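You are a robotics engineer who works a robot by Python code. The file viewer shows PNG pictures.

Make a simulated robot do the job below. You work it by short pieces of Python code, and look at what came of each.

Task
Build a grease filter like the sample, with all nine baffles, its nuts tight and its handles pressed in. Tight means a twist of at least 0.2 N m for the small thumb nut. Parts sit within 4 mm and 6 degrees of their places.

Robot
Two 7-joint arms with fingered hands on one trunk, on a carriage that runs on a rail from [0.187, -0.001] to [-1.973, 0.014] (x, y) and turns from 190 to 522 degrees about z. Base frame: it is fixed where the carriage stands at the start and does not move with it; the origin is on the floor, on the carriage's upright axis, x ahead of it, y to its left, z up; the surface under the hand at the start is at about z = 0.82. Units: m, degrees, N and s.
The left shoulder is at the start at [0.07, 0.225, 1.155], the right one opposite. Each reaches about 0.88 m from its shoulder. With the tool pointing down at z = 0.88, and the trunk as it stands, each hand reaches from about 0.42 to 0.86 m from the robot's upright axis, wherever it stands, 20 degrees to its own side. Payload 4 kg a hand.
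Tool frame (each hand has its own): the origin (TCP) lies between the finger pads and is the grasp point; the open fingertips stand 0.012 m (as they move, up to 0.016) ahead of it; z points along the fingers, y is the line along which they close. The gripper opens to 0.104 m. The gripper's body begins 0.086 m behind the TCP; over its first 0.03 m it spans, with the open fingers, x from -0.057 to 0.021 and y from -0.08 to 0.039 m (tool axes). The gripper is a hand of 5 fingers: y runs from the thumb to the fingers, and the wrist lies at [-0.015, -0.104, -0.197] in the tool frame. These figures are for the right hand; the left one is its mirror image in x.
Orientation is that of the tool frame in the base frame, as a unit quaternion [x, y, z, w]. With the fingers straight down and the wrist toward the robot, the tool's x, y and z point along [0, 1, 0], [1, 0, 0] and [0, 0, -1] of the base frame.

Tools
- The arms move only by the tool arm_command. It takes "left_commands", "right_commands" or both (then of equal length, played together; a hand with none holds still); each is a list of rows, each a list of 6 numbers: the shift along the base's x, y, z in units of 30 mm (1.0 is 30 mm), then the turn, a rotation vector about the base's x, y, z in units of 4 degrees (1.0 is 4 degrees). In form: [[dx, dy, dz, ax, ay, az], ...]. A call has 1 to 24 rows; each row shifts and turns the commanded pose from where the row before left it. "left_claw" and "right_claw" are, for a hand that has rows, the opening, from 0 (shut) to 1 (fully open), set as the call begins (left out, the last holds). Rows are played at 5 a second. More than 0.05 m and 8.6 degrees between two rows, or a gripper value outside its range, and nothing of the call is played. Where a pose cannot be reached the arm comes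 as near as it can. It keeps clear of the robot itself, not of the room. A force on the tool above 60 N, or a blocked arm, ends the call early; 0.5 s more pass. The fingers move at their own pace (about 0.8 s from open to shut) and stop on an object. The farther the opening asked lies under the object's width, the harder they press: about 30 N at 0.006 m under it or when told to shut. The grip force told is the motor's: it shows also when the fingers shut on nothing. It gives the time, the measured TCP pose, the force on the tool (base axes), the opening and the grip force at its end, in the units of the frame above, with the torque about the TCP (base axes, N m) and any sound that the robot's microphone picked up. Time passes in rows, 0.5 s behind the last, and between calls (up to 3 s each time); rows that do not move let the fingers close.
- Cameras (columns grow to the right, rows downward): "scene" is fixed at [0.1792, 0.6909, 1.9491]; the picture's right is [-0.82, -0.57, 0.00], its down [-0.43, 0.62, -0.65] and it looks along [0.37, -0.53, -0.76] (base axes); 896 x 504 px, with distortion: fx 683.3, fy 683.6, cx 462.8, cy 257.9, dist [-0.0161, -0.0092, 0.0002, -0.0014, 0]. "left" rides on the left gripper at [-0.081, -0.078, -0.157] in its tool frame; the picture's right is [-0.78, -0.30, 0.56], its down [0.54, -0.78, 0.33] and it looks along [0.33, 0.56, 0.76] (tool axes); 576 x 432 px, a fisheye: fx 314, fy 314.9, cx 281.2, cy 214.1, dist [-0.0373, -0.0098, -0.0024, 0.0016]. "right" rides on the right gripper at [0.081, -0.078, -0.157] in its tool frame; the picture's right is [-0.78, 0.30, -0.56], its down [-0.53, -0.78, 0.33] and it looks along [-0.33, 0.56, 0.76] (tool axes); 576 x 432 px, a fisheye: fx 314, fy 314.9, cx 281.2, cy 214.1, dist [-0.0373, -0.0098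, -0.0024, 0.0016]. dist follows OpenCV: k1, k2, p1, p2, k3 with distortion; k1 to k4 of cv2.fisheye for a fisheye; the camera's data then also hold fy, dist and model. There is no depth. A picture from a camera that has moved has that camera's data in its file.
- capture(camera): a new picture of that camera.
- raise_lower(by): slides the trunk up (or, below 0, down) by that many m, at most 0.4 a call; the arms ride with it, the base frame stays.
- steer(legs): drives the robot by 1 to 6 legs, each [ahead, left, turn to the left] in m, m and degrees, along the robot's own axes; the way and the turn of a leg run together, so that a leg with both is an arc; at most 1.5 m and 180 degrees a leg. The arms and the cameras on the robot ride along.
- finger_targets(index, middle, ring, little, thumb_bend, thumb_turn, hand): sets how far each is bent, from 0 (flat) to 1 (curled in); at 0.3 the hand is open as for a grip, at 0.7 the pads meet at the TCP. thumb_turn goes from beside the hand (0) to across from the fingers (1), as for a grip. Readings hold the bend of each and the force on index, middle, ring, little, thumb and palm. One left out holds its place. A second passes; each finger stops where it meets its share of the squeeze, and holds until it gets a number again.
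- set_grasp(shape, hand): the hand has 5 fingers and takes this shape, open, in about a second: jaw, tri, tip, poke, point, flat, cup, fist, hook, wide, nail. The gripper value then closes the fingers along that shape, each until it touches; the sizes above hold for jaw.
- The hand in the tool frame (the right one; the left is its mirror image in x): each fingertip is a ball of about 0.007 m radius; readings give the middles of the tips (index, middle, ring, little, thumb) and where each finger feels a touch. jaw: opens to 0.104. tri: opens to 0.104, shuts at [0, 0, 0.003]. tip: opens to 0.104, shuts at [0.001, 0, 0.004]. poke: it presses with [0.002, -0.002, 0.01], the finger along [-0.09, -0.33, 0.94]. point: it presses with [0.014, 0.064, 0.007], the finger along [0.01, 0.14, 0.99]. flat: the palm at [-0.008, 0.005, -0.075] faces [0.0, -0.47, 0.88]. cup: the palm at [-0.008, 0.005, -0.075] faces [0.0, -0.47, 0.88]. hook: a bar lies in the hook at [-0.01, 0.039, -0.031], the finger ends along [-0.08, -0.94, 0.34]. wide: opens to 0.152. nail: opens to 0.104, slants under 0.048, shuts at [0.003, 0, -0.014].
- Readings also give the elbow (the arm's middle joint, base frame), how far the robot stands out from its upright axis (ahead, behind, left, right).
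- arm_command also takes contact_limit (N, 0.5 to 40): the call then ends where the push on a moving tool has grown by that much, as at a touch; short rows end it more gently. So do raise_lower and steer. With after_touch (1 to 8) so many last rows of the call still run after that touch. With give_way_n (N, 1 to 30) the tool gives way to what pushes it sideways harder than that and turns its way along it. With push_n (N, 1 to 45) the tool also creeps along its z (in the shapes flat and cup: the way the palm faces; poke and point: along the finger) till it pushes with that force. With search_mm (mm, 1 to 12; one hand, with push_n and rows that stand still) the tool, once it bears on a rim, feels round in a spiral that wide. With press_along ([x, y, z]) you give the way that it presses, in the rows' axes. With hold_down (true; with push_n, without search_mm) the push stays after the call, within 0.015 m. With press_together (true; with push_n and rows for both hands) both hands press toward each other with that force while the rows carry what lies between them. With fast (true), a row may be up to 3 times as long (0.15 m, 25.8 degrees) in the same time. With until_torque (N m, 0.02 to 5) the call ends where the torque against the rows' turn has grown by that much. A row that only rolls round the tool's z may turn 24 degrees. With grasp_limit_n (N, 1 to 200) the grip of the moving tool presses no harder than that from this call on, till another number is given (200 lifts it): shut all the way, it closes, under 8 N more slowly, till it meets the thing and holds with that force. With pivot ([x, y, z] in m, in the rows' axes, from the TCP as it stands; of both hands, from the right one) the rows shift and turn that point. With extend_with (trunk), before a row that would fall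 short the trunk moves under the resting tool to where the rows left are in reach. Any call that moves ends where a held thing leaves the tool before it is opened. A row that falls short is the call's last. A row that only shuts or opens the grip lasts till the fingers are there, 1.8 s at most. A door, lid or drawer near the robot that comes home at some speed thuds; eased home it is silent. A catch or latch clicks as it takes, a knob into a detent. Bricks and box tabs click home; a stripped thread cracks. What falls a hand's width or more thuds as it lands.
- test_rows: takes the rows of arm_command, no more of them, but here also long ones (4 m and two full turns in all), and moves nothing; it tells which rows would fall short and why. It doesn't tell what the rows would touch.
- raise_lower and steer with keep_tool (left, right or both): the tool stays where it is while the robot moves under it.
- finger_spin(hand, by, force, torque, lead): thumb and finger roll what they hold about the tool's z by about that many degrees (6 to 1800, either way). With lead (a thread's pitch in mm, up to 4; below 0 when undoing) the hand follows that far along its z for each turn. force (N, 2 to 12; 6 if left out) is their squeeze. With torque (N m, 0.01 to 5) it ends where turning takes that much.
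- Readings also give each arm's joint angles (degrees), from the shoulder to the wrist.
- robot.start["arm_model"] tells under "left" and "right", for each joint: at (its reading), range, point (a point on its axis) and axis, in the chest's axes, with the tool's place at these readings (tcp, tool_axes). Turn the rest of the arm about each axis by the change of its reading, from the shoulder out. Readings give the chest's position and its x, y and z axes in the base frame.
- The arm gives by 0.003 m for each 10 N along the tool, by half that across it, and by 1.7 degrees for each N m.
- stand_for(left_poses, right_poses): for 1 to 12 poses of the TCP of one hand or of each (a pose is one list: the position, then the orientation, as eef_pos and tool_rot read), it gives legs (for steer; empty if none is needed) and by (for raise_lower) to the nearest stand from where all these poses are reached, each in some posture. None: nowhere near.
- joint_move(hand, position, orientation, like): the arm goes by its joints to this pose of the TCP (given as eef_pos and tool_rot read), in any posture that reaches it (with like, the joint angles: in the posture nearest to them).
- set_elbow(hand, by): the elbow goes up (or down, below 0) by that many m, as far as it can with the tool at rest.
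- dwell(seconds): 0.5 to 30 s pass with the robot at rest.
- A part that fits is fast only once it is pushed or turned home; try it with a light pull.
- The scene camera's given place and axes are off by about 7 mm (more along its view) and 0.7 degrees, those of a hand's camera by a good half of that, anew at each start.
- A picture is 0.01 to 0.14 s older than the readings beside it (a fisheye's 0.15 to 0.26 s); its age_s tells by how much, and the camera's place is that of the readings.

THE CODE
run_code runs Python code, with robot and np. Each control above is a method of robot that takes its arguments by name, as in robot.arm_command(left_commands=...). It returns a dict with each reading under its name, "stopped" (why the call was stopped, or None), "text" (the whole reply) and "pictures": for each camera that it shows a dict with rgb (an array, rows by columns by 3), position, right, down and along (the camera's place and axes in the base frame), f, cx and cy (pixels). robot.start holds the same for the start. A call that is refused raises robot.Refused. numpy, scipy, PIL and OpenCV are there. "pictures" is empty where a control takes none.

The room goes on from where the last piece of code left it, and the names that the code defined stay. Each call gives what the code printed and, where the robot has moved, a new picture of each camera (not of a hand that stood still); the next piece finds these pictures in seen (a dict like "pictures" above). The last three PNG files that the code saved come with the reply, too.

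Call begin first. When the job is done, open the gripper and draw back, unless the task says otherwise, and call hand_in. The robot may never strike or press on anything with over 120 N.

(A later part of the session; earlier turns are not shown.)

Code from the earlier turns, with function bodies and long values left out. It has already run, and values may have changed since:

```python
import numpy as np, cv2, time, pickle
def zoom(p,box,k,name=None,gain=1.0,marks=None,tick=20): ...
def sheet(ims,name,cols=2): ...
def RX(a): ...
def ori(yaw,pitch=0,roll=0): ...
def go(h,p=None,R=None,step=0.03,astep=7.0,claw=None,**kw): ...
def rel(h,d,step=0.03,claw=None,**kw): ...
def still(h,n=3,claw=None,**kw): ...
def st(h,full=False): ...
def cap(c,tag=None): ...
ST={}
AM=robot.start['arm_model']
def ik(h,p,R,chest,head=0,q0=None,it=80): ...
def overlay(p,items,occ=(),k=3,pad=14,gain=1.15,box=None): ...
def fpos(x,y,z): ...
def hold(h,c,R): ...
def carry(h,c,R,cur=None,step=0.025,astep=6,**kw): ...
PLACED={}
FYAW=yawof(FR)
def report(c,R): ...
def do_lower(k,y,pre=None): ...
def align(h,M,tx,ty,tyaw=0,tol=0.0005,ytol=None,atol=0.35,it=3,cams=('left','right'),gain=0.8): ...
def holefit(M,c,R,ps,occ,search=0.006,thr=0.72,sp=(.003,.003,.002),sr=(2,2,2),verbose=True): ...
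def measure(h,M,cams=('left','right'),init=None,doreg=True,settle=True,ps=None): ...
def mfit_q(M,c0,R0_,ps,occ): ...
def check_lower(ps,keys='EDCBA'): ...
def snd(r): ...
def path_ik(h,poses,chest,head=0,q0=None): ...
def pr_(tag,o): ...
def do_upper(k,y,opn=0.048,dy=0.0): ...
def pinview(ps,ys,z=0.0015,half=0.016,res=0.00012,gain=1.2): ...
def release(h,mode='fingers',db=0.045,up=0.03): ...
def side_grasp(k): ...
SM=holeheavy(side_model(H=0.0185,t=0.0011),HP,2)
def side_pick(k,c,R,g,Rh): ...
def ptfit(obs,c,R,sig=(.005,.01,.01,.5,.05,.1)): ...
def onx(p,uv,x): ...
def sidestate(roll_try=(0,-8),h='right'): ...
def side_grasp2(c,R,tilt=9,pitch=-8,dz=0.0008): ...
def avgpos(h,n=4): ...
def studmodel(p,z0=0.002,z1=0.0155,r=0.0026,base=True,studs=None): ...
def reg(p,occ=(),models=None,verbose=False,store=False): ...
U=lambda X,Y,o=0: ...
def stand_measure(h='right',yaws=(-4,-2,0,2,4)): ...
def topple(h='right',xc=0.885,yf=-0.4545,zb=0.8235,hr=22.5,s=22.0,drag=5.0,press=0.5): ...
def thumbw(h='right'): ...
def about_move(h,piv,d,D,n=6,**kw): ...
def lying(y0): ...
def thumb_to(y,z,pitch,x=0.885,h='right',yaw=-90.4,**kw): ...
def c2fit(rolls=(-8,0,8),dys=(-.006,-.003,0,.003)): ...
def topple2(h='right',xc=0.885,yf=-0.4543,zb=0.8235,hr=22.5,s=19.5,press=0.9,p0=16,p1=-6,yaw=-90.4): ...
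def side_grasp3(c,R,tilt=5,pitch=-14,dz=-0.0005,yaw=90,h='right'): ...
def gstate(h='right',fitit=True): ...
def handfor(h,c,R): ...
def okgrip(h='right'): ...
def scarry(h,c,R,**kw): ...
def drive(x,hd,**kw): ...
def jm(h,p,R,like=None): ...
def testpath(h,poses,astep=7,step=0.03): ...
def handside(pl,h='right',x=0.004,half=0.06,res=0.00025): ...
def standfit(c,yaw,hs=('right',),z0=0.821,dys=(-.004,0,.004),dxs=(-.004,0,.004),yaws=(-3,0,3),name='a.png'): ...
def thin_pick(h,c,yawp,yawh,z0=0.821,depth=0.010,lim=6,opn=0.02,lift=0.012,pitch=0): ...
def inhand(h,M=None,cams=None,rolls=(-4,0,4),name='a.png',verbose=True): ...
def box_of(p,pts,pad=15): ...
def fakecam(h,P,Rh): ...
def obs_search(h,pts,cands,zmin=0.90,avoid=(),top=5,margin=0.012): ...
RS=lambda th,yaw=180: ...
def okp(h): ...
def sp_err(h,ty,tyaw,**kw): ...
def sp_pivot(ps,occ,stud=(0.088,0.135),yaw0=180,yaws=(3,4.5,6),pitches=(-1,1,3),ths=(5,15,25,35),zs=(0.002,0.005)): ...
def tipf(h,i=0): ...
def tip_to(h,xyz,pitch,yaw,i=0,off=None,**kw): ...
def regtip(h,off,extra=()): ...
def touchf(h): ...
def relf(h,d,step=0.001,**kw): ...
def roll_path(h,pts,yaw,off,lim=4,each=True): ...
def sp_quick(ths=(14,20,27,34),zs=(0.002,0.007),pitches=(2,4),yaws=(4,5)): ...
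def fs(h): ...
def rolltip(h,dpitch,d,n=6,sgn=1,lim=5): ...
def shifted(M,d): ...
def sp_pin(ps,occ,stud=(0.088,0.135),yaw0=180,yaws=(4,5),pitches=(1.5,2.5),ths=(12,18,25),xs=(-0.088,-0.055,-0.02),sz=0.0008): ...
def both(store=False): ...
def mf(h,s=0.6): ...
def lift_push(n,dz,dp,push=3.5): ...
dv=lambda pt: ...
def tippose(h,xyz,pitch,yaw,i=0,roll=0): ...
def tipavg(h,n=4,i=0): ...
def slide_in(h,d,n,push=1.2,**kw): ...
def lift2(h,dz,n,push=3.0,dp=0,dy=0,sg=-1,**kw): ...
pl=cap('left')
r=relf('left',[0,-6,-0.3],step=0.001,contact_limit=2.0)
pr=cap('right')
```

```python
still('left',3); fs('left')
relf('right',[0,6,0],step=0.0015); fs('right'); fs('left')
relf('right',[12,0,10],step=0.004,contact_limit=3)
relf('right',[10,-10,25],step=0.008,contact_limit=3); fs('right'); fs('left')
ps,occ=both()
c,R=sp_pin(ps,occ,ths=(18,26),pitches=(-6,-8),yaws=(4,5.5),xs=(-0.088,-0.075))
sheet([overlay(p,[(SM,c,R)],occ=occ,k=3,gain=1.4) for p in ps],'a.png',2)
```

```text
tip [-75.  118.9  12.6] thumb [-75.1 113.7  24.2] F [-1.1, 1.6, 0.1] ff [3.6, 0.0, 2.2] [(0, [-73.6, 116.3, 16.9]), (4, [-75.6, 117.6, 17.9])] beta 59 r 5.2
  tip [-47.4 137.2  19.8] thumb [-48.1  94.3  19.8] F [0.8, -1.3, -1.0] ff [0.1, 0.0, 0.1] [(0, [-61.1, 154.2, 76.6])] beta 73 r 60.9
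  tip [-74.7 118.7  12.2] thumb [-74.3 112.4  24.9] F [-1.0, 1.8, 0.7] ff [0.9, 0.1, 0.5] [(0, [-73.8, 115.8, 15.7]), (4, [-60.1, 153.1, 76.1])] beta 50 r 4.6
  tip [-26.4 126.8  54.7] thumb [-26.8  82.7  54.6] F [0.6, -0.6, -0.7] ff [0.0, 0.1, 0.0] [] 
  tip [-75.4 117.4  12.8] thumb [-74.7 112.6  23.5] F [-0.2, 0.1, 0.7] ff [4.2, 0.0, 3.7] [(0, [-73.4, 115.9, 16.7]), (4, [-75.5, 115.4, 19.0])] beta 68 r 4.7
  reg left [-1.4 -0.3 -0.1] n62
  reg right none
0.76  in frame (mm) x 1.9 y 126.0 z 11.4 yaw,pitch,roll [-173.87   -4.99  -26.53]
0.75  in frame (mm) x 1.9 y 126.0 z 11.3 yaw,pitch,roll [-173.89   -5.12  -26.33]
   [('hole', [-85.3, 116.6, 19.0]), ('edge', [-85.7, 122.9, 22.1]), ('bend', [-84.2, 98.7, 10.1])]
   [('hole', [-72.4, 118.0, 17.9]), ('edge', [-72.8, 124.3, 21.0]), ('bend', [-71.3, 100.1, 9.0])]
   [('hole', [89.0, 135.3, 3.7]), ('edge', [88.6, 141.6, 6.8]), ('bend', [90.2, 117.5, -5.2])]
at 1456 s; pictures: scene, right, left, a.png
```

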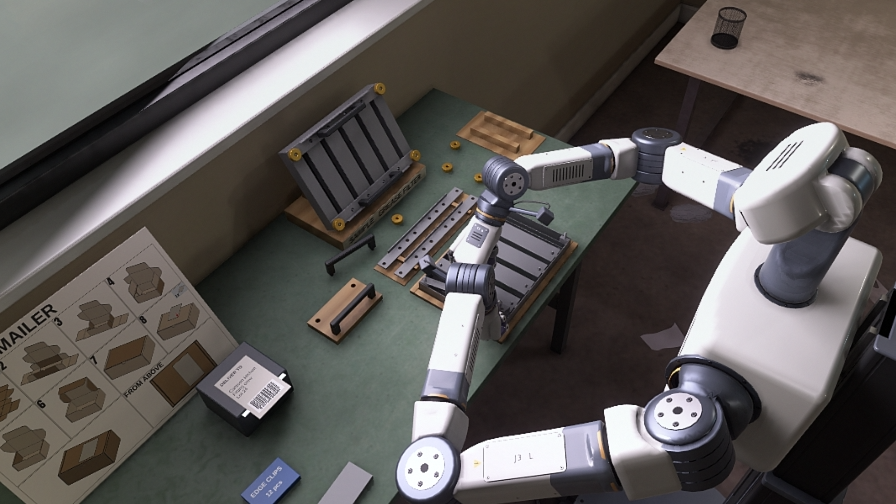

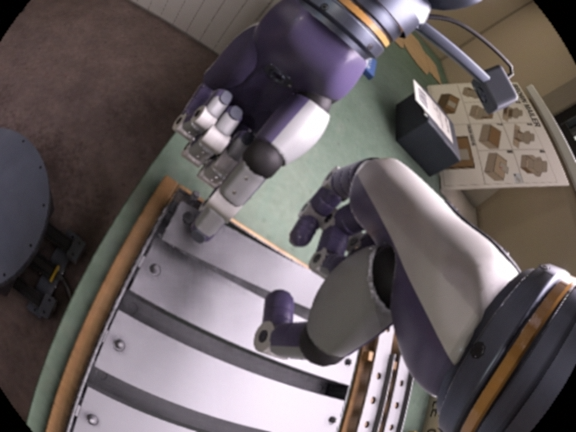

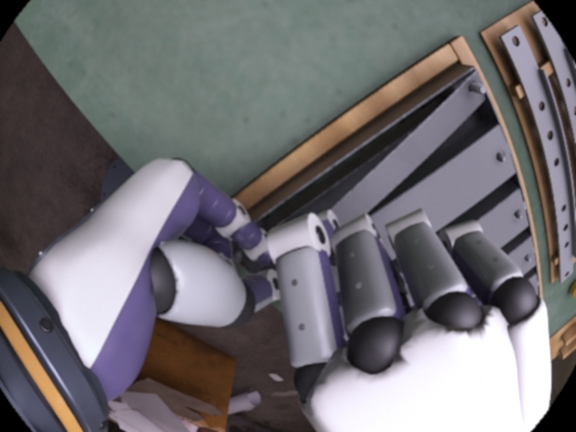

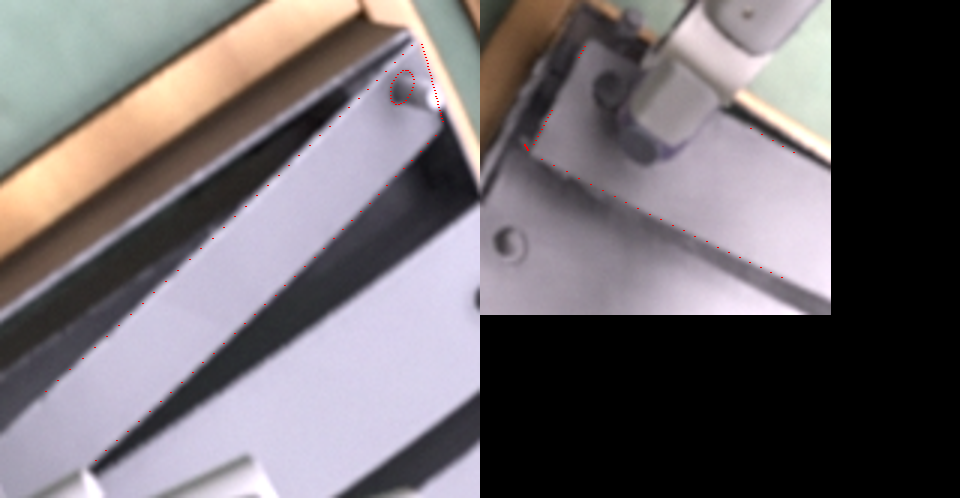

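```python
hold('left',c,R)
r=tip_to('right',[-30,75,75],-3,90+FYAW,step=0.012,contact_limit=3)
r=tip_to('right',[-62,70,75],0,90+FYAW,step=0.012,contact_limit=3); fs('right'); fs('left')
def piece_pose(hp,hm,roll,end=1):
    """frame mm of +x hole and -x hole; roll>0 = free edge up"""
    hp=fpos(*(np.array(hp)*1e-3)); hm=fpos(*(np.array(hm)*1e-3))
    ex=(hm-hp) if end>0 else (hp-hm); ex/=np.linalg.norm(ex)
    ey=np.cross([0,0,1],ex); ey/=np.linalg.norm(ey); ez=np.cross(ex,ey)
    R=np.stack([ex,ey,ez],1)@RX(-roll)
    return (hp+ex*0.088 if end>0 else hm+ex*0.088),R
ct,Rt=piece_pose([89,135.3,3.7],[-85.3,116.6,19],26.5); report(ct,Rt); report(c,R)
ct,Rt=piece_pose([89,135.2,3.0],[-86,121,23],16)
r=carry('left',ct,Rt,step=0.0012,astep=1.5,contact_limit=3); fs('left'); st('left',True)
ps,occ=both()
c,R=sp_pin(ps,occ,ths=(14,22),pitches=(-6,-7),yaws=(4,5.5),xs=(-0.088,))
sheet([overlay(p,[(SM,c,R)],occ=occ,k=3,gain=1.4) for p in ps],'a.png',2)
```

```text
tip [-62.2  67.   75.3] thumb [-62.3  22.9  75.8] F [-0.4, 0.2, -0.1] ff [0.1, 0.1, 0.0] [] 
  tip [-74.8 118.   11.8] thumb [-73.6 113.8  23.2] F [-0.2, 0.1, 0.9] ff [4.7, 0.1, 4.2] [(0, [-73.7, 115.9, 15.7]), (4, [-75.9, 116.1, 17.3])] beta 62 r 4.5
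  in frame (mm) x 1.8 y 125.9 z 11.4 yaw,pitch,roll [-173.88   -4.99  -26.5 ]
  in frame (mm) x 1.9 y 126.0 z 11.4 yaw,pitch,roll [-173.87   -4.99  -26.53]
  tip [-75.5 120.6  15.8] thumb [-74.3 118.6  27.7] F [-0.5, 0.4, -0.4] ff [4.6, 0.0, 4.2] [(0, [-74.5, 119.7, 20.1]), (4, [-76.1, 120.9, 21.9])] beta 79 r 4.6
left pos [0.5796 0.005  0.8767] ypr [ 89.7 -68.7   1.2] F [-0.5, 0.4, -0.4] T [-0.03, 0.01, -0.01] w 0.0014 gf 5.7 ff [4.6, 0.0, 0.0, 0.1, 4.2, 0.0]
   j [56.6, 38.7, -66.9, 107.1, 82.1, -70.7, 148.6] elbow [0.4038, 0.422, 1.011] chest [0.095, 0.0001, 1.1562] 
   tips [[-0.0007, 0.0099, 0.004], [0.0086, -0.0022, -0.0592], [0.0251, -0.004, -0.0651], [0.0366, -0.0056, -0.0706], [-0.0019, -0.002, 0.0015]] [0.67, 1.0, 1.0, 1.0, 0.7, 1.0]
  reg left [-1.4  0.   0.3] n128
  reg right none
0.57  in frame (mm) x 0.4 y 127.2 z 13.8 yaw,pitch,roll [-175.08   -6.76  -17.28]
0.56  in frame (mm) x 0.4 y 127.2 z 13.8 yaw,pitch,roll [-175.09   -6.77  -17.3 ]
   [('hole', [-86.7, 119.7, 24.2]), ('edge', [-87.0, 126.4, 26.2]), ('bend', [-85.7, 100.6, 18.3])]
   [('hole', [87.5, 134.7, 3.4]), ('edge', [87.1, 141.3, 5.5]), ('bend', [88.4, 115.6, -2.5])]
at 1463 s; pictures: scene, right, left, a.png
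```

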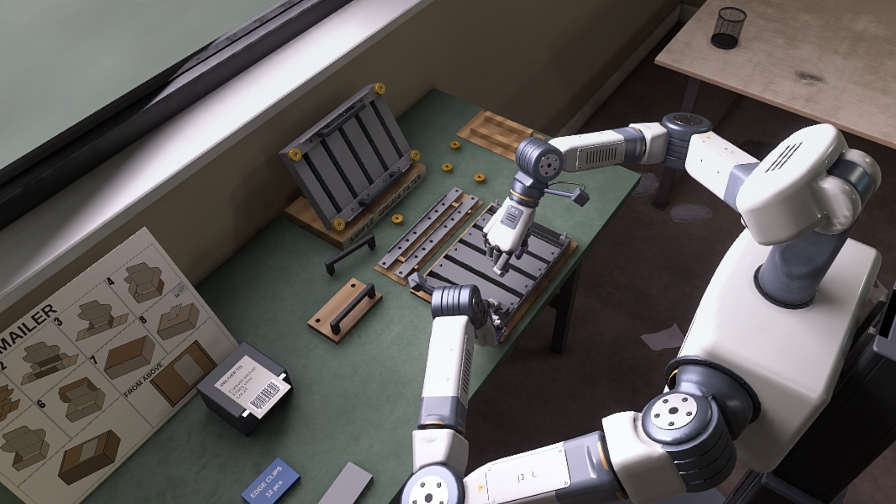

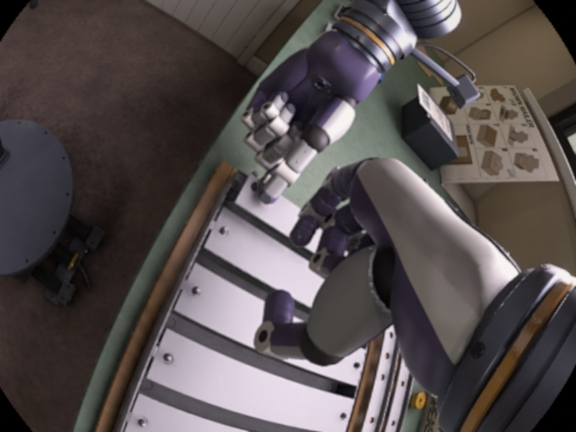

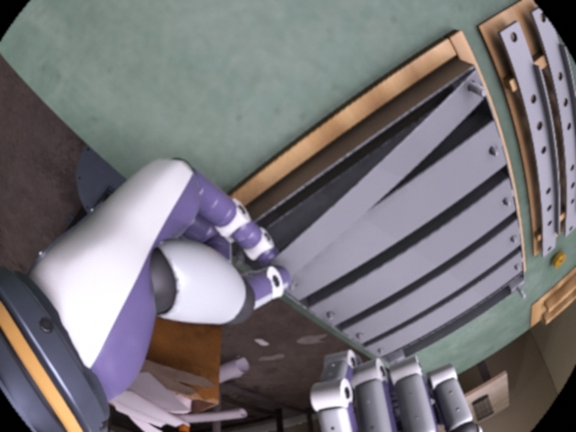

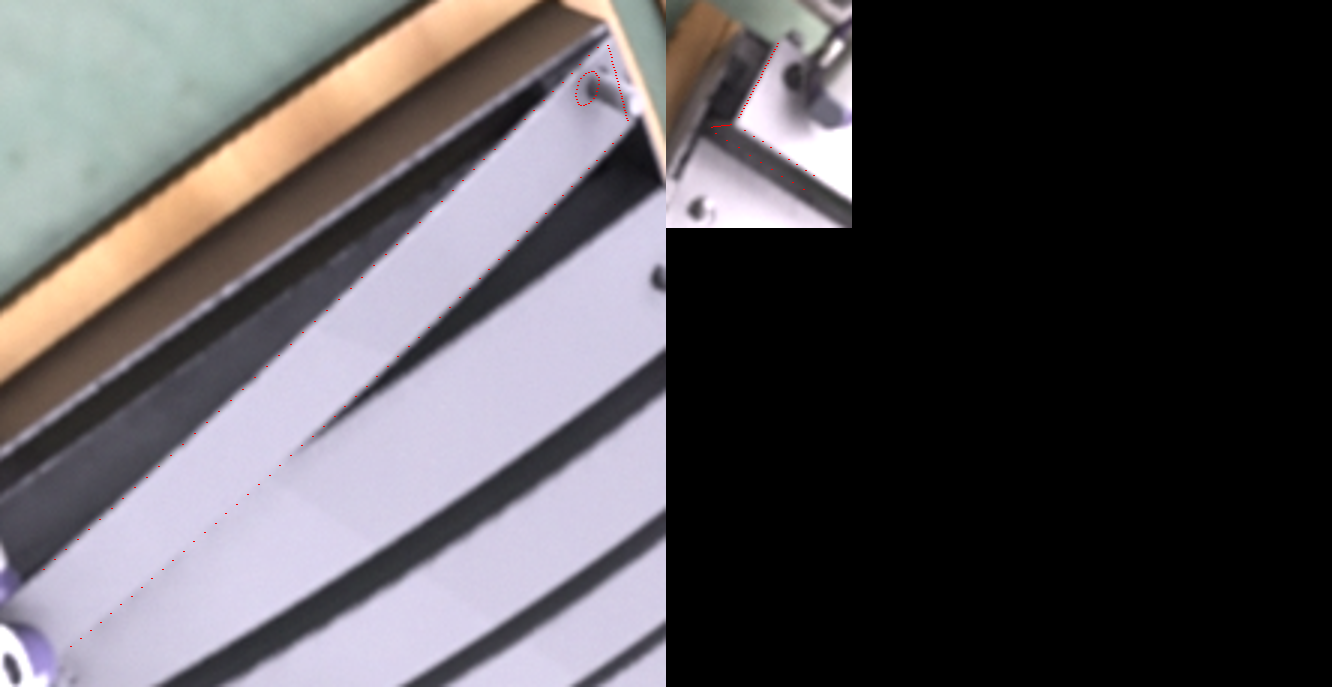

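```python
hold('left',c,R)
ct,Rt=piece_pose([87.6,134.9,3.2],[-87.4,134.8,23],14)
r=carry('left',ct,Rt,step=0.0015,astep=1.0,contact_limit=3); fs('left'); st('left')
ps,occ=both()
c,R=sp_pin(ps,occ,ths=(12,18),pitches=(-6,-7),yaws=(-0.5,0.5),xs=(-0.088,))
sheet([zoom(p,box_of(p,[fpos(-0.088,0.135,0.018)],pad=40),9,gain=1.3,marks=[fpos(-0.088,0.135,0.018),c+R@np.array([0.088,0,0])]) for p in ps],'a.png',2)
```

```text
tip [-75.  133.6  15. ] thumb [-74.  132.2  27.1] F [0.4, 0.0, -0.3] ff [4.7, 0.0, 4.2] [(0, [-73.8, 132.4, 19.7]), (4, [-76.3, 134.1, 21.4])] beta 75 r 5.0
left pos [0.5801 0.0187 0.8759] ypr [ 83.6 -72.   -0.8] F [0.4, 0.0, -0.3] T [0.03, -0.01, 0.02] w 0.0014 gf 6.2 ff [4.7, 0.0, 0.1, 0.0, 4.2, 0.0]
  reg left [-1.9  0.5  0.5] n128
  reg right none
0.58  in frame (mm) x 0.3 y 134.3 z 13.2 yaw,pitch,roll [-179.63   -6.63  -13.85]
0.58  in frame (mm) x 0.3 y 134.3 z 13.2 yaw,pitch,roll [-179.64   -6.63  -13.85]
   [('hole', [-87.1, 133.7, 23.4]), ('edge', [-86.9, 140.5, 25.0]), ('bend', [-87.5, 114.3, 18.6])]
   [('hole', [87.7, 134.8, 3.1]), ('edge', [87.9, 141.6, 4.7]), ('bend', [87.3, 115.4, -1.7])]
at 1465 s; pictures: scene, left, a.png
```

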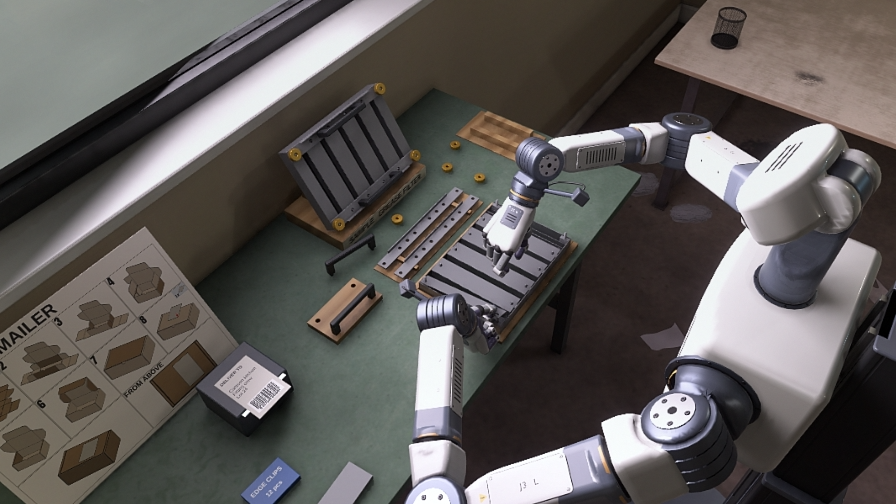

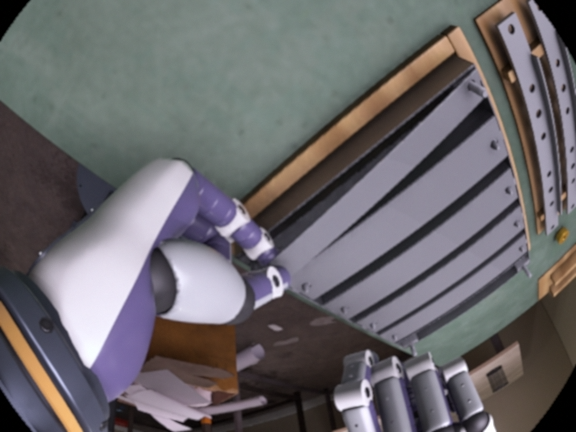

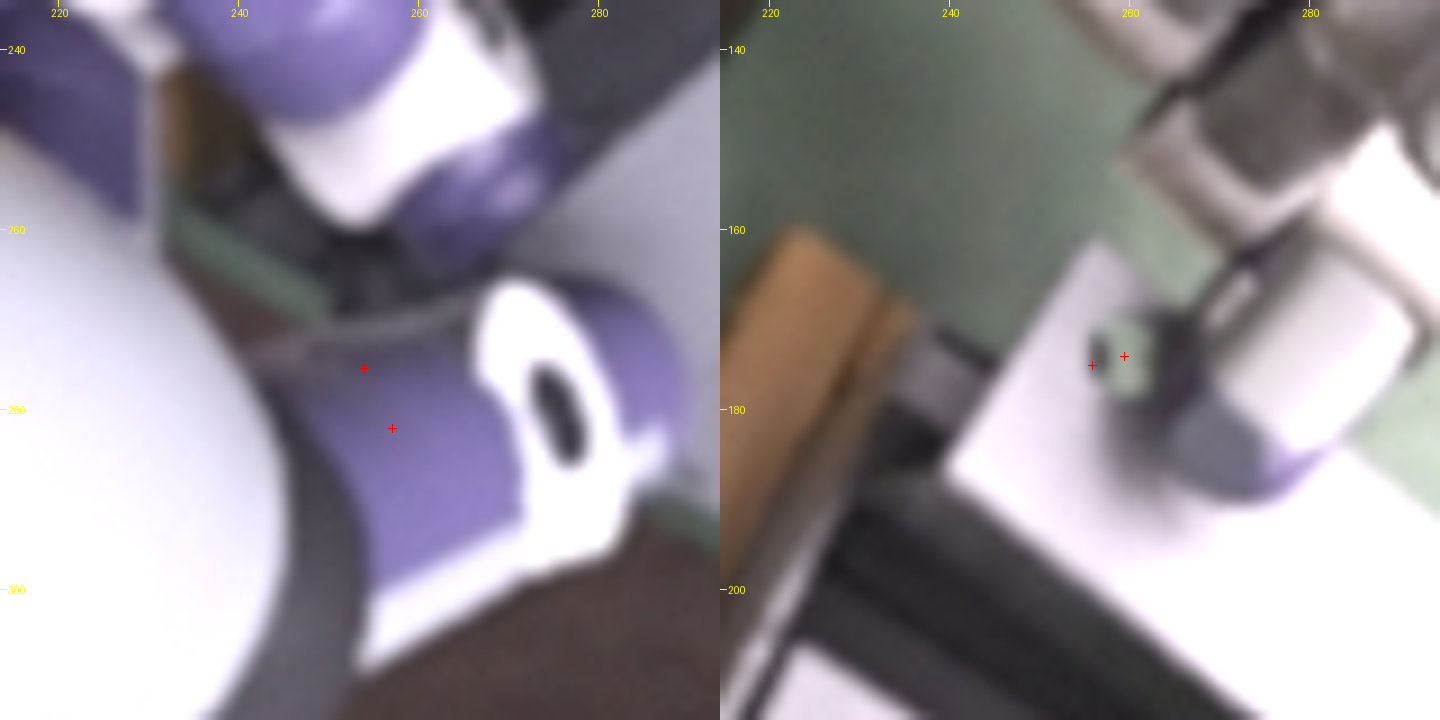

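```python
def look(stud=(-0.088,0.135),h='right',pad=28,k=12,name='a.png',gain=1.2):
    p=cap(h); im=zoom(p,box_of(p,[fpos(stud[0],stud[1],0.016)],pad=pad),k,gain=gain,name=name,tick=10); return im
r=relf('left',[-0.7,1.0,-3],step=0.001,contact_limit=2); fs('left'); print(mf('left')); i1=look()
r=relf('left',[0,0,-2],step=0.0007,contact_limit=2); fs('left'); print(mf('left')); i2=look()
sheet([i1,i2],'a.png',2)
```

```text
tip [-76.3 136.4  11.8] thumb [-75.2 134.9  23.9] F [0.1, -0.6, -0.6] ff [4.9, 0.0, 4.5] [(0, [-75.7, 134.9, 16.4]), (4, [-77.0, 136.5, 18.4])] beta 72 r 4.9
[ 0.02  0.15 -0.44]
  tip [-76.6 135.2   9.7] thumb [-75.5 133.7  21.8] F [-0.1, -0.8, -1.3] ff [4.8, 0.0, 4.4] [(0, [-75.3, 134.2, 14.6]), (4, [-76.8, 134.8, 15.9])] beta 78 r 5.1
[-0.49 -0.27 -0.49]
at 1468 s; pictures: scene, left, a.png
```

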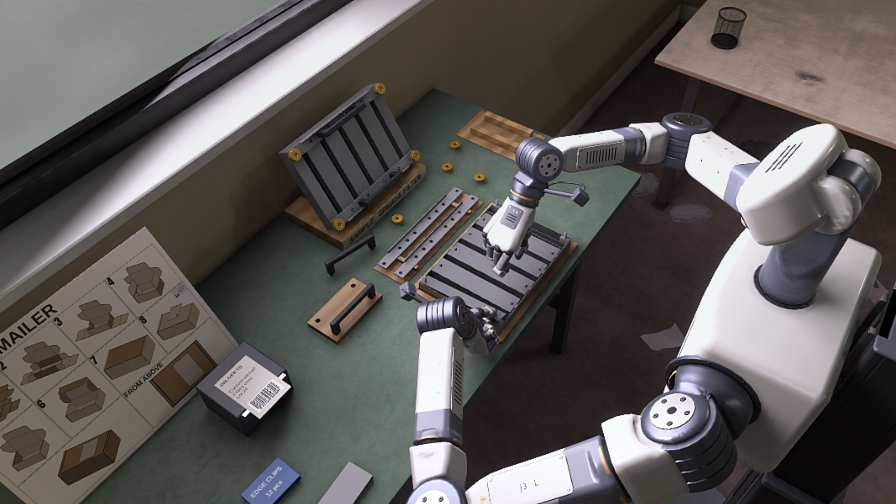

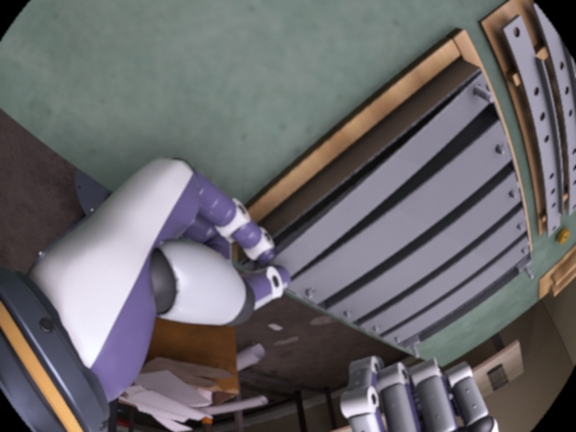

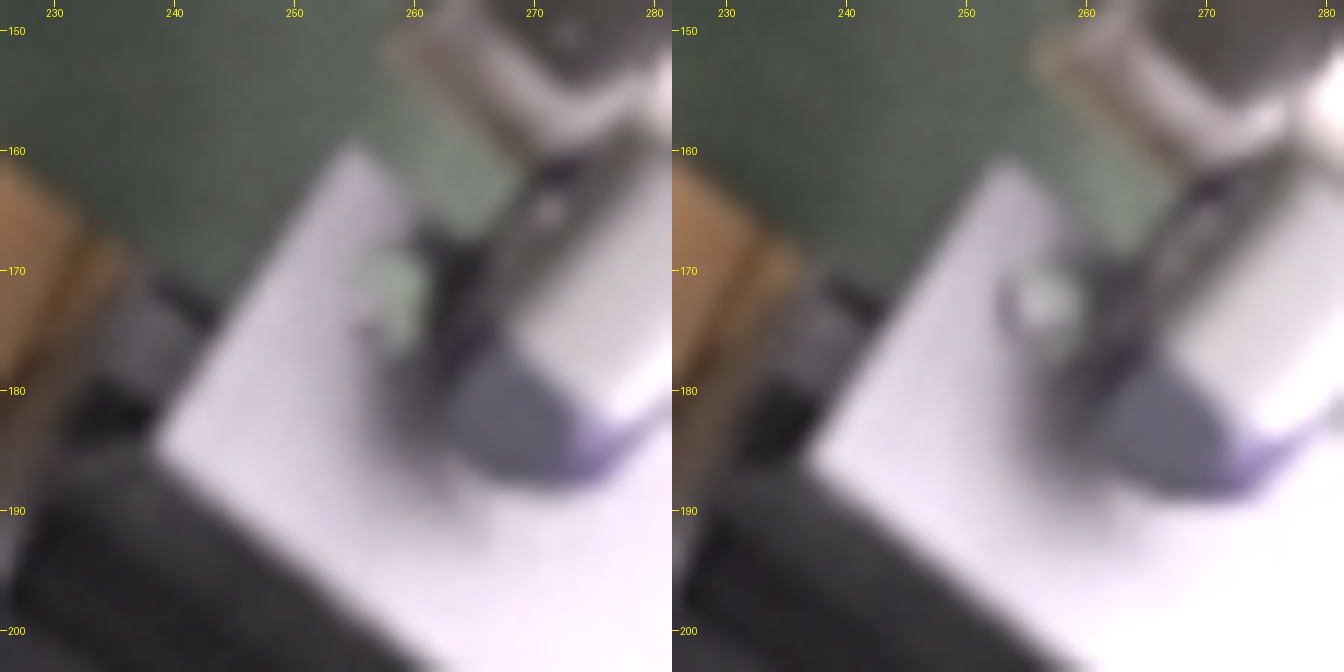

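```python
for i in range(5):
    r=relf('left',[0,0,-1.0],step=0.0005); f=mf('left',0.5); fs('left'); print(np.round(f,1))
    if f[2]>0.5: break
look()
```

```text
tip [-75.7 134.7   9.1] thumb [-74.7 133.2  21.2] F [0.6, -0.8, -0.5] ff [5.0, 0.0, 4.3] [(0, [-75.4, 132.7, 13.8]), (4, [-76.3, 134.8, 15.2])] beta 68 r 5.1
[-0.4 -0.  -0.4]
  tip [-76.3 135.2   7.7] thumb [-75.3 133.7  19.8] F [-0.3, -0.2, 2.5] ff [7.0, 0.0, 4.9] [(0, [-75.8, 135.8, 9.5]), (4, [-77.2, 135.5, 13.9])] beta 71 r 2.0
[-1.  -0.4  1.6]
at 1471 s; pictures: scene, a.png
```

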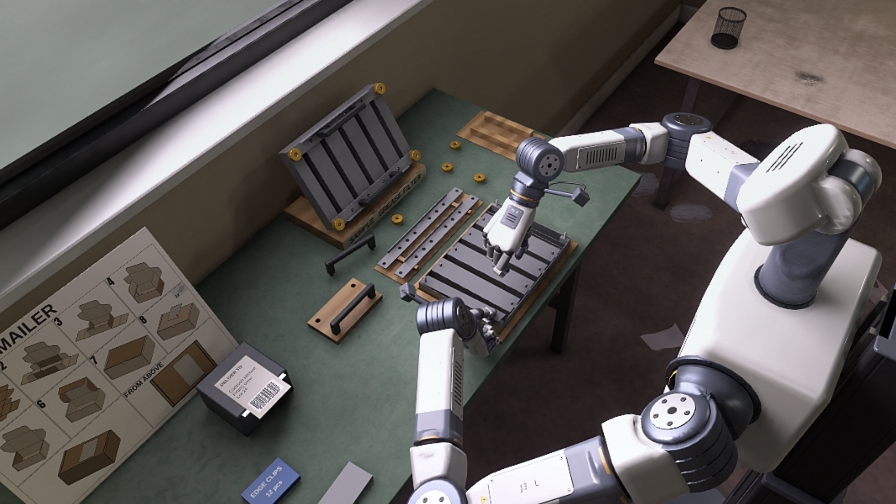

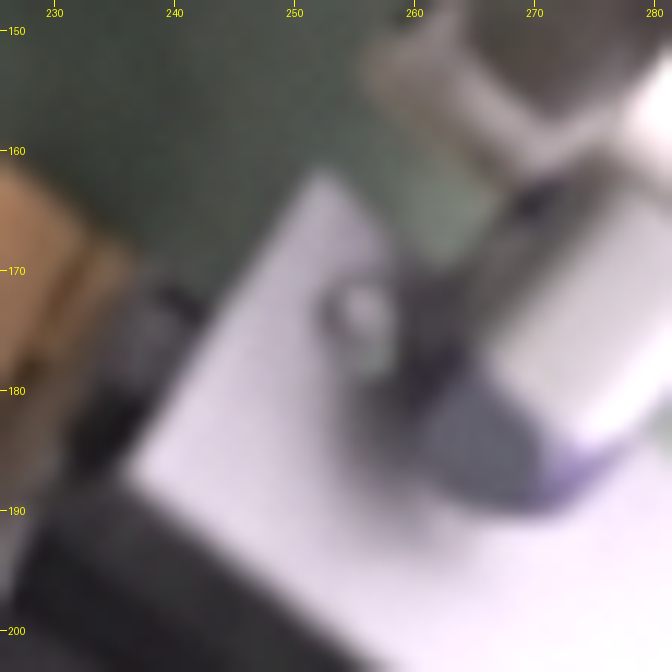

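```python
relf('left',[0,0,0.3],step=0.001)
still('left',4,claw=0.0,grasp_limit_n=2.5); fs('left')
ims=[look()]
for i in range(3):
    r=relf('left',[0,2.5,-0.2],step=0.0008); f=mf('left',0.5); fs('left'); print(np.round(f,1)); ims.append(look())
    if abs(f[1])>5: break
sheet([i.resize((480,480)) for i in ims],'a.png',4)
```

```text
tip [-76.1 135.4   7.7] thumb [-76.9 133.4  21.5] F [-0.4, 0.0, 0.7] ff [3.8, 0.0, 1.8] [(0, [-74.7, 136.9, 8.2]), (4, [-77.4, 135.5, 14.5])] beta 20 r 2.1
  tip [-75.4 138.7   6.4] thumb [-75.5 136.2  20.8] F [-0.9, 0.1, 0.1] ff [1.4, 0.1, 1.7] [(0, [-73.5, 137.4, 10.8]), (4, [-76.1, 137.6, 13.9])] beta 73 r 4.9
[-0.2 -1.8  0.4]
  tip [-76.3 141.3   8.4] thumb [-76.4 138.8  22.8] F [0.3, -1.9, 0.0] ff [1.3, 0.0, 1.6] [(0, [-75.1, 139.1, 14.6]), (4, [-76.6, 141.5, 15.6])] beta 71 r 6.6
[ 0.7 -1.6 -0.2]
  tip [-76.  140.6   8.5] thumb [-76.1 138.3  21.7] F [-0.3, -2.9, 1.2] ff [2.6, 0.0, 1.9] [(0, [-74.3, 140.2, 8.2]), (4, [-76.3, 139.3, 15.5])] beta -35 r 1.8
[-0.1 -2.7  0.4]
at 1477 s; pictures: scene, left, a.png
```

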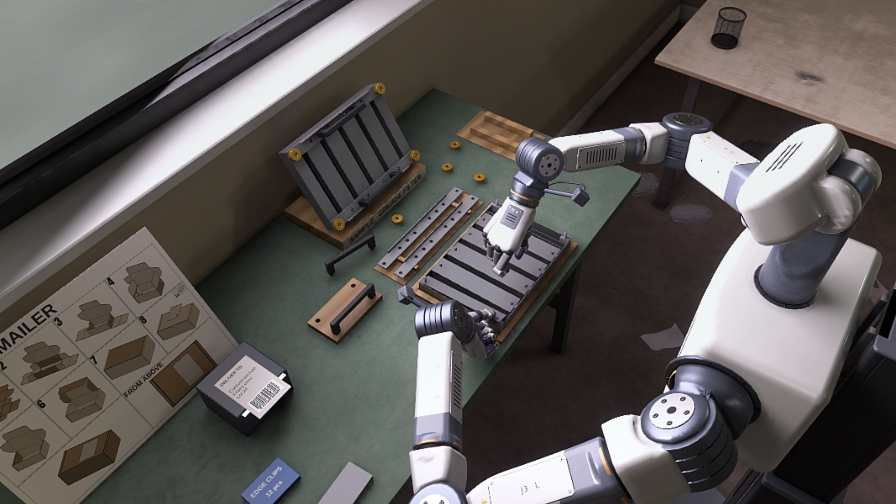

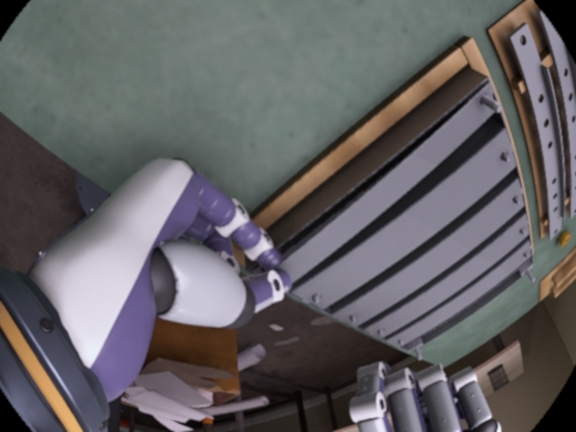

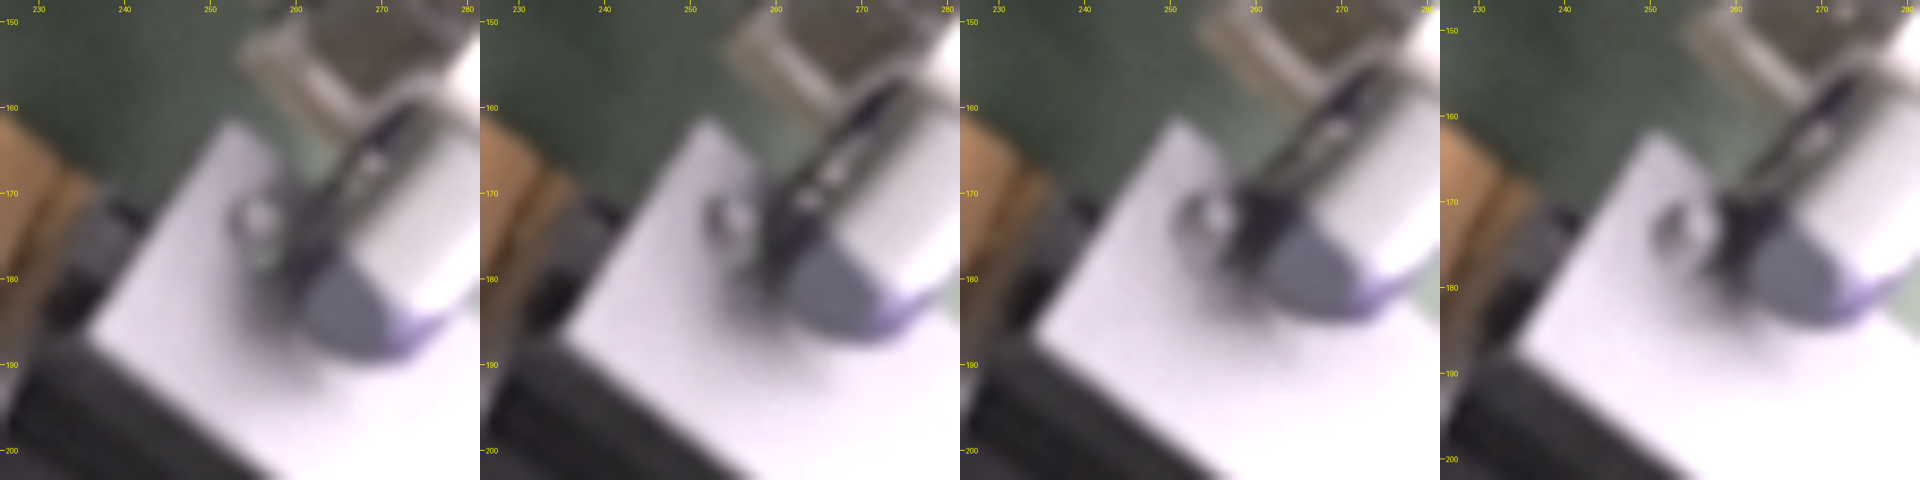

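```python
ims=[]
for i in range(4):
    r=relf('left',[0,2.5,-0.4],step=0.0008); f=mf('left',0.5); fs('left'); print(np.round(f,1)); ims.append(look())
    if abs(f[1])>5 or f[2]>4: break
sheet([i.resize((480,480)) for i in ims],'a.png',4)
```

```text
tip [-75.  145.4   7.6] thumb [-75.8 143.2  20.9] F [-0.8, -0.7, -0.3] ff [1.3, 0.1, 1.4] [(0, [-74.3, 143.2, 13.1]), (4, [-76.1, 143.6, 13.2])] beta 68 r 5.9
[-0.2 -1.6  0.2]
  STOP: stopped in row 4 (left hand): the held thing left the tool; the commanded pose is now the measured one
  tip [-74.6 147.4   6.8] thumb [-76.8 146.   18.1] F [0.1, 1.1, -0.6] ff [1.3, 0.0, 0.1] [(0, [-74.1, 143.4, 9.5])] beta 35 r 4.8
[ 0.5  1.3 -0.7]
  tip [-74.2 148.1  10.6] thumb [-77.2 146.9  20.3] F [-1.3, 0.2, -0.4] ff [0.0, 0.0, 0.1] [] 
[0.1 0.5 0.6]
  tip [-76.6 152.4  10.3] thumb [-78.3 149.7  18.5] F [1.0, -0.7, 0.0] ff [0.0, 0.0, 0.1] [] 
[-0.  -0.1  0.3]
at 1484 s; pictures: scene, left, a.png
```

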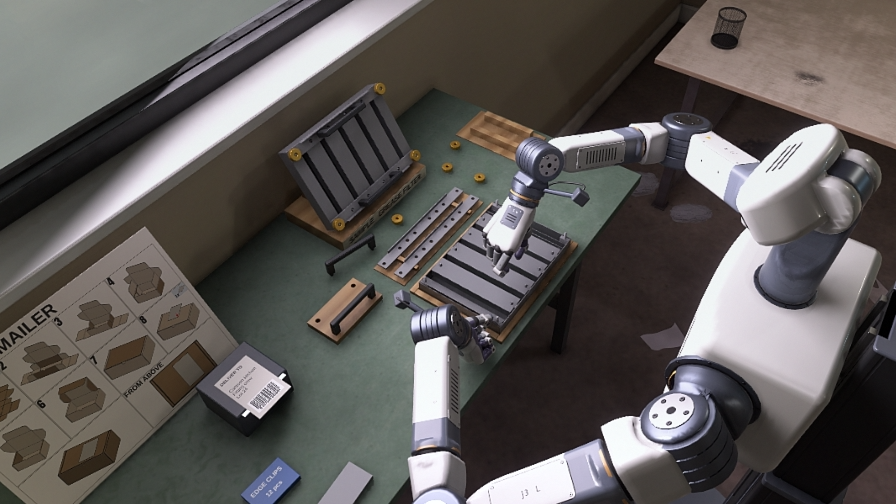

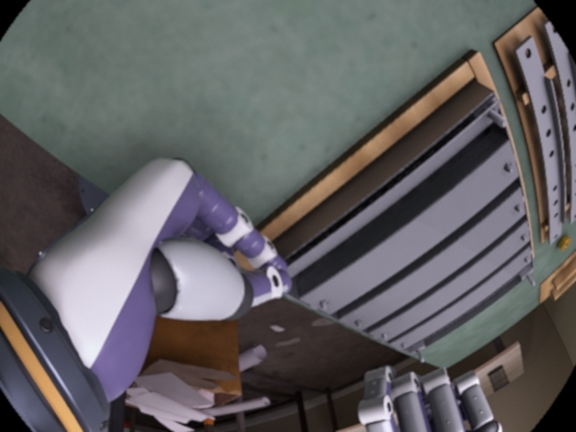

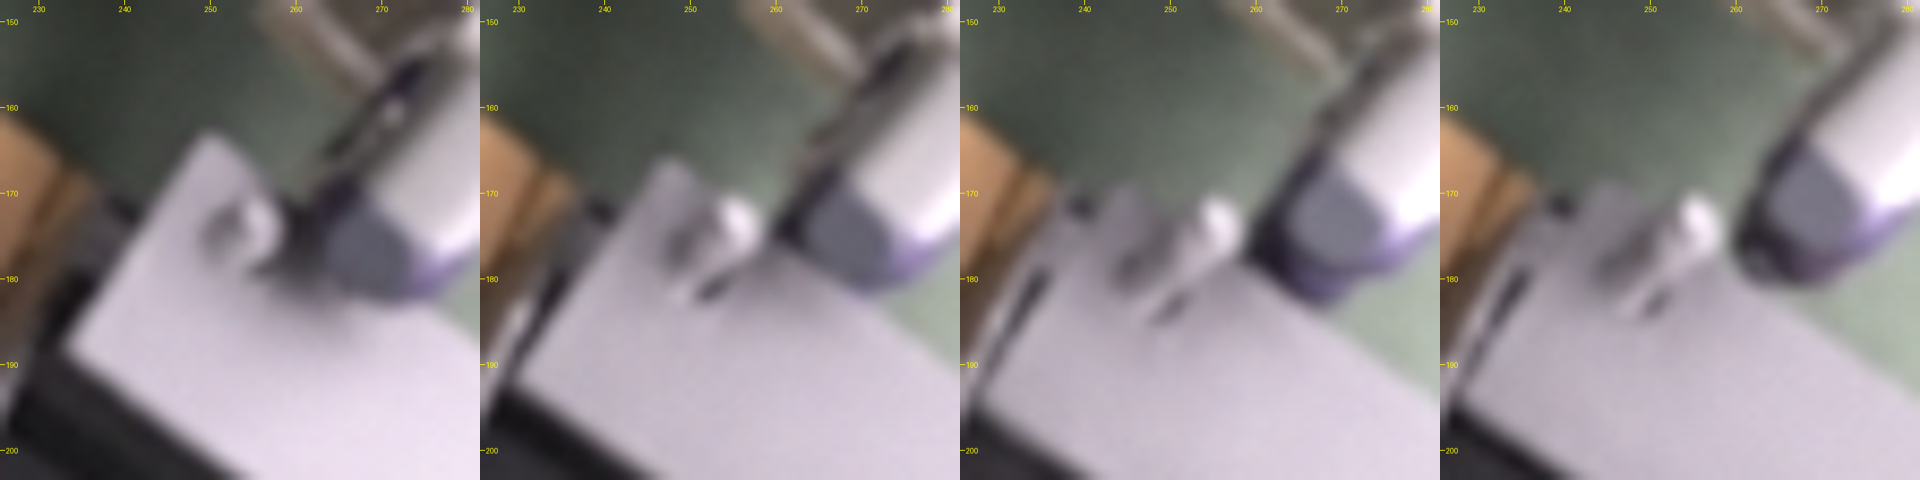

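```python
relf('left',[0,10,5],step=0.004)
r=tip_to('left',[-60,200,40],-58,90+FYAW,step=0.012); fs('left')
r=tip_to('right',[-20,50,70],0,90+FYAW,step=0.012)
ps,occ=both()
c,R=sp_pin(ps,occ,ths=(14,25),pitches=(0,-1),yaws=(0,),xs=(-0.088,))
sheet([overlay(p,[(SM,c,R)],occ=occ,k=3,gain=1.4) for p in ps],'a.png',2)
```

```text
tip [-59.4 199.2  38. ] thumb [-60.8 194.5  45.4] F [-0.7, -1.0, -0.5] ff [0.0, 0.0, 0.1] [] 
  reg left [-0.7 -1.3 -0.3] n115
  reg right none
0.59  in frame (mm) x 0.1 y 135.3 z 1.5 yaw,pitch,roll [ 1.7996e+02  4.0000e-02 -2.8610e+01]
0.59  in frame (mm) x 0.1 y 135.3 z 1.5 yaw,pitch,roll [ 1.7996e+02  4.0000e-02 -2.8610e+01]
   [('hole', [-87.9, 135.4, 1.5]), ('edge', [-87.9, 141.5, 4.8]), ('bend', [-88.0, 117.8, -8.1])]
   [('hole', [88.1, 135.2, 1.6]), ('edge', [88.1, 141.4, 4.9]), ('bend', [88.0, 117.7, -8.0])]
at 1487 s; pictures: scene, right, left, a.png
```

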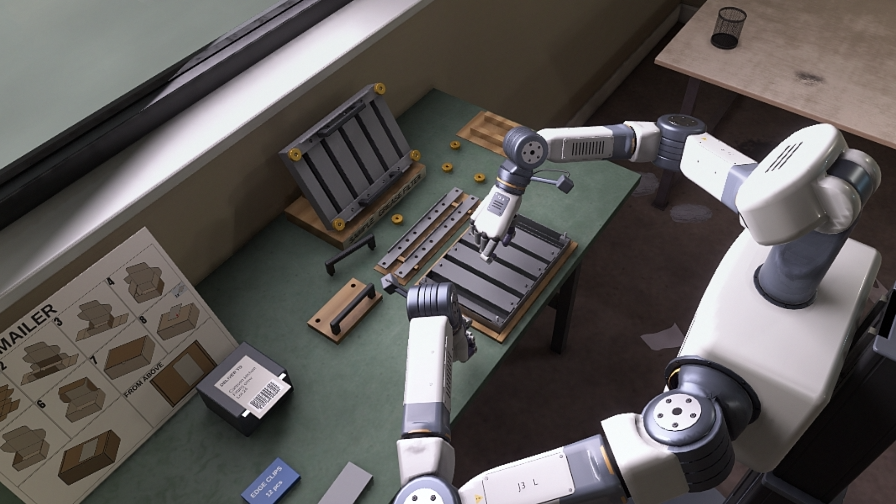

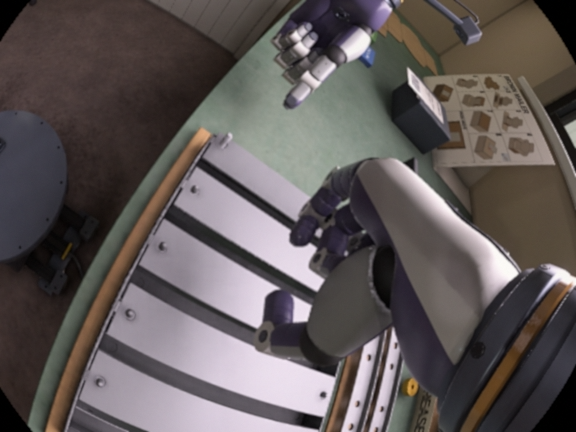

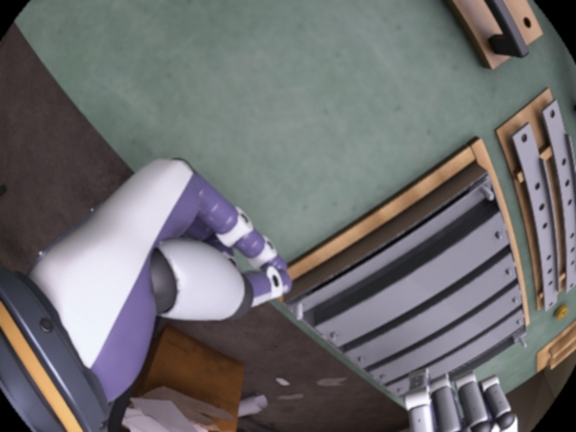

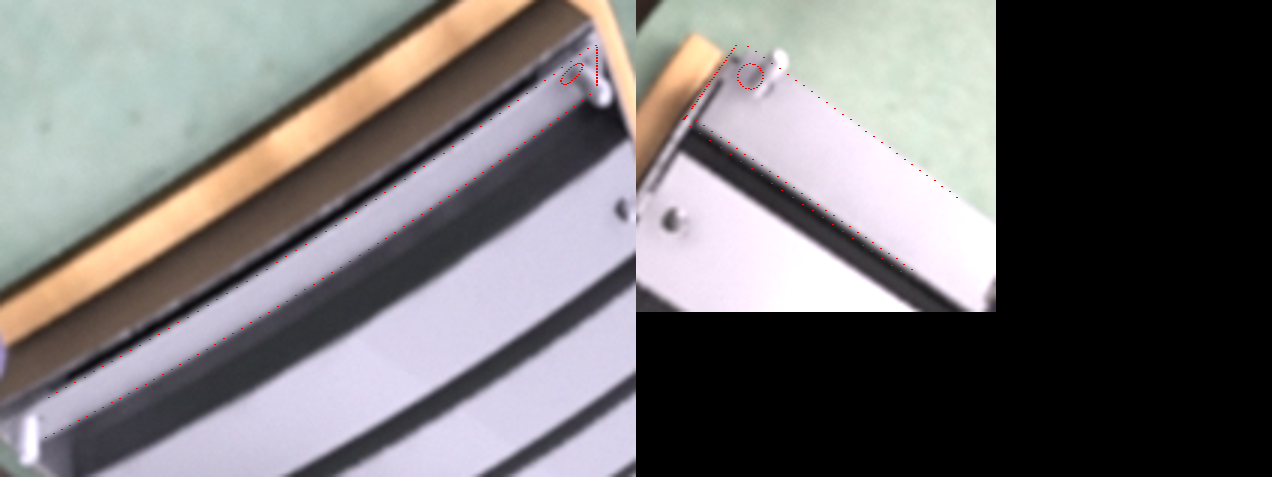

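```python
PLACED['SL']=(SM,c,R)
go('left',[0.56,0.20,0.98],ori(85,-50),step=0.02)
rel('right',[0,-0.04,0.07],step=0.02)
chest=np.array(ST['chest position']); print(chest)
for P,Rr in [([0.655,-0.20,0.95],ori(-90,0)),([0.655,-0.20,0.85],ori(-90,-5)),([0.655,-0.38,0.84],ori(-90,-5)),([0.655,-0.251,0.865],ori(-90,-72))]:
    for q0 in (None,[60,30,-60,100,0,-60,-100],[60,10,-30,90,40,-80,130]):
        q,err,mar,el=ik('right',P,Rr,chest,0,q0); print(P,np.round(q),round(err,4),round(mar,1),np.round(el,2))
print(AM['right']['range'])
print(testpath('right',[([0.655,-0.20,1.0],ori(45,0)),([0.655,-0.20,1.0],ori(0,0))]))
```

```text
[ 0.0945 -0.      1.1578]
[0.655, -0.2, 0.95] [ 110.   23. -121.   91.   91. -101.  151.] 0.0 14.2 [ 0.47 -0.34  1.26]
[0.655, -0.2, 0.95] [ 110.   25. -120.   92.   90. -102. -172.] 0.1625 0.0 [ 0.47 -0.35  1.26]
[0.655, -0.2, 0.95] [ 111.   23. -122.   91.   92. -100.  151.] 0.0 15.2 [ 0.47 -0.34  1.26]
[0.655, -0.2, 0.85] [  90.   28. -107.   89.   75. -101.  151.] 0.0 13.9 [ 0.47 -0.37  1.15]
[0.655, -0.2, 0.85] [ 103.   23. -127.   91.   88.  -87. -172.] 0.1494 0.0 [ 0.48 -0.35  1.22]
[0.655, -0.2, 0.85] [  93.   27. -112.   89.   78.  -98.  152.] 0.0 17.1 [ 0.47 -0.36  1.17]
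[0.655, -0.38, 0.84] [ 80.  51. -95.  90.  60. -98. 131.] 0.0 16.6 [ 0.39 -0.48  1.12]
[0.655, -0.38, 0.84] [ 113.   40. -146.   93.   84.  -73. -172.] 0.2116 0.0 [ 0.42 -0.43  1.25]
[0.655, -0.38, 0.84] [  84.   51. -100.   90.   62.  -96.  132.] 0.0 18.6 [ 0.39 -0.48  1.13]
[0.655, -0.251, 0.865] [ 47.  53. -46.  82.  98. -82. 106.] 0.0 33.2 [ 0.33 -0.49  1.02]
[0.655, -0.251, 0.865] [  32.   52.  -28.   89.   91.  -88. -172.] 0.3507 0.0 [ 0.3  -0.49  0.98]
[0.655, -0.251, 0.865] [ 48.  54. -48.  82.  99. -81. 106.] 0.0 34.2 [ 0.33 -0.49  1.02]
[[-66.0, 170.0], [-23.0, 147.0], [-147.0, 147.0], [2.0, 144.0], [-164.0, 164.0], [-115.0, 115.0], [-172.0, 172.0]]
every row is in reach
right fingertips at the last pose, as now bent (base frame): [[0.678, -0.197, 1.014], [0.652, -0.208, 1.047], [0.649, -0.224, 1.055], [0.648, -0.235, 1.062], [0.633, -0.197, 1.015]]
at 1491 s; pictures: scene, right, left
```

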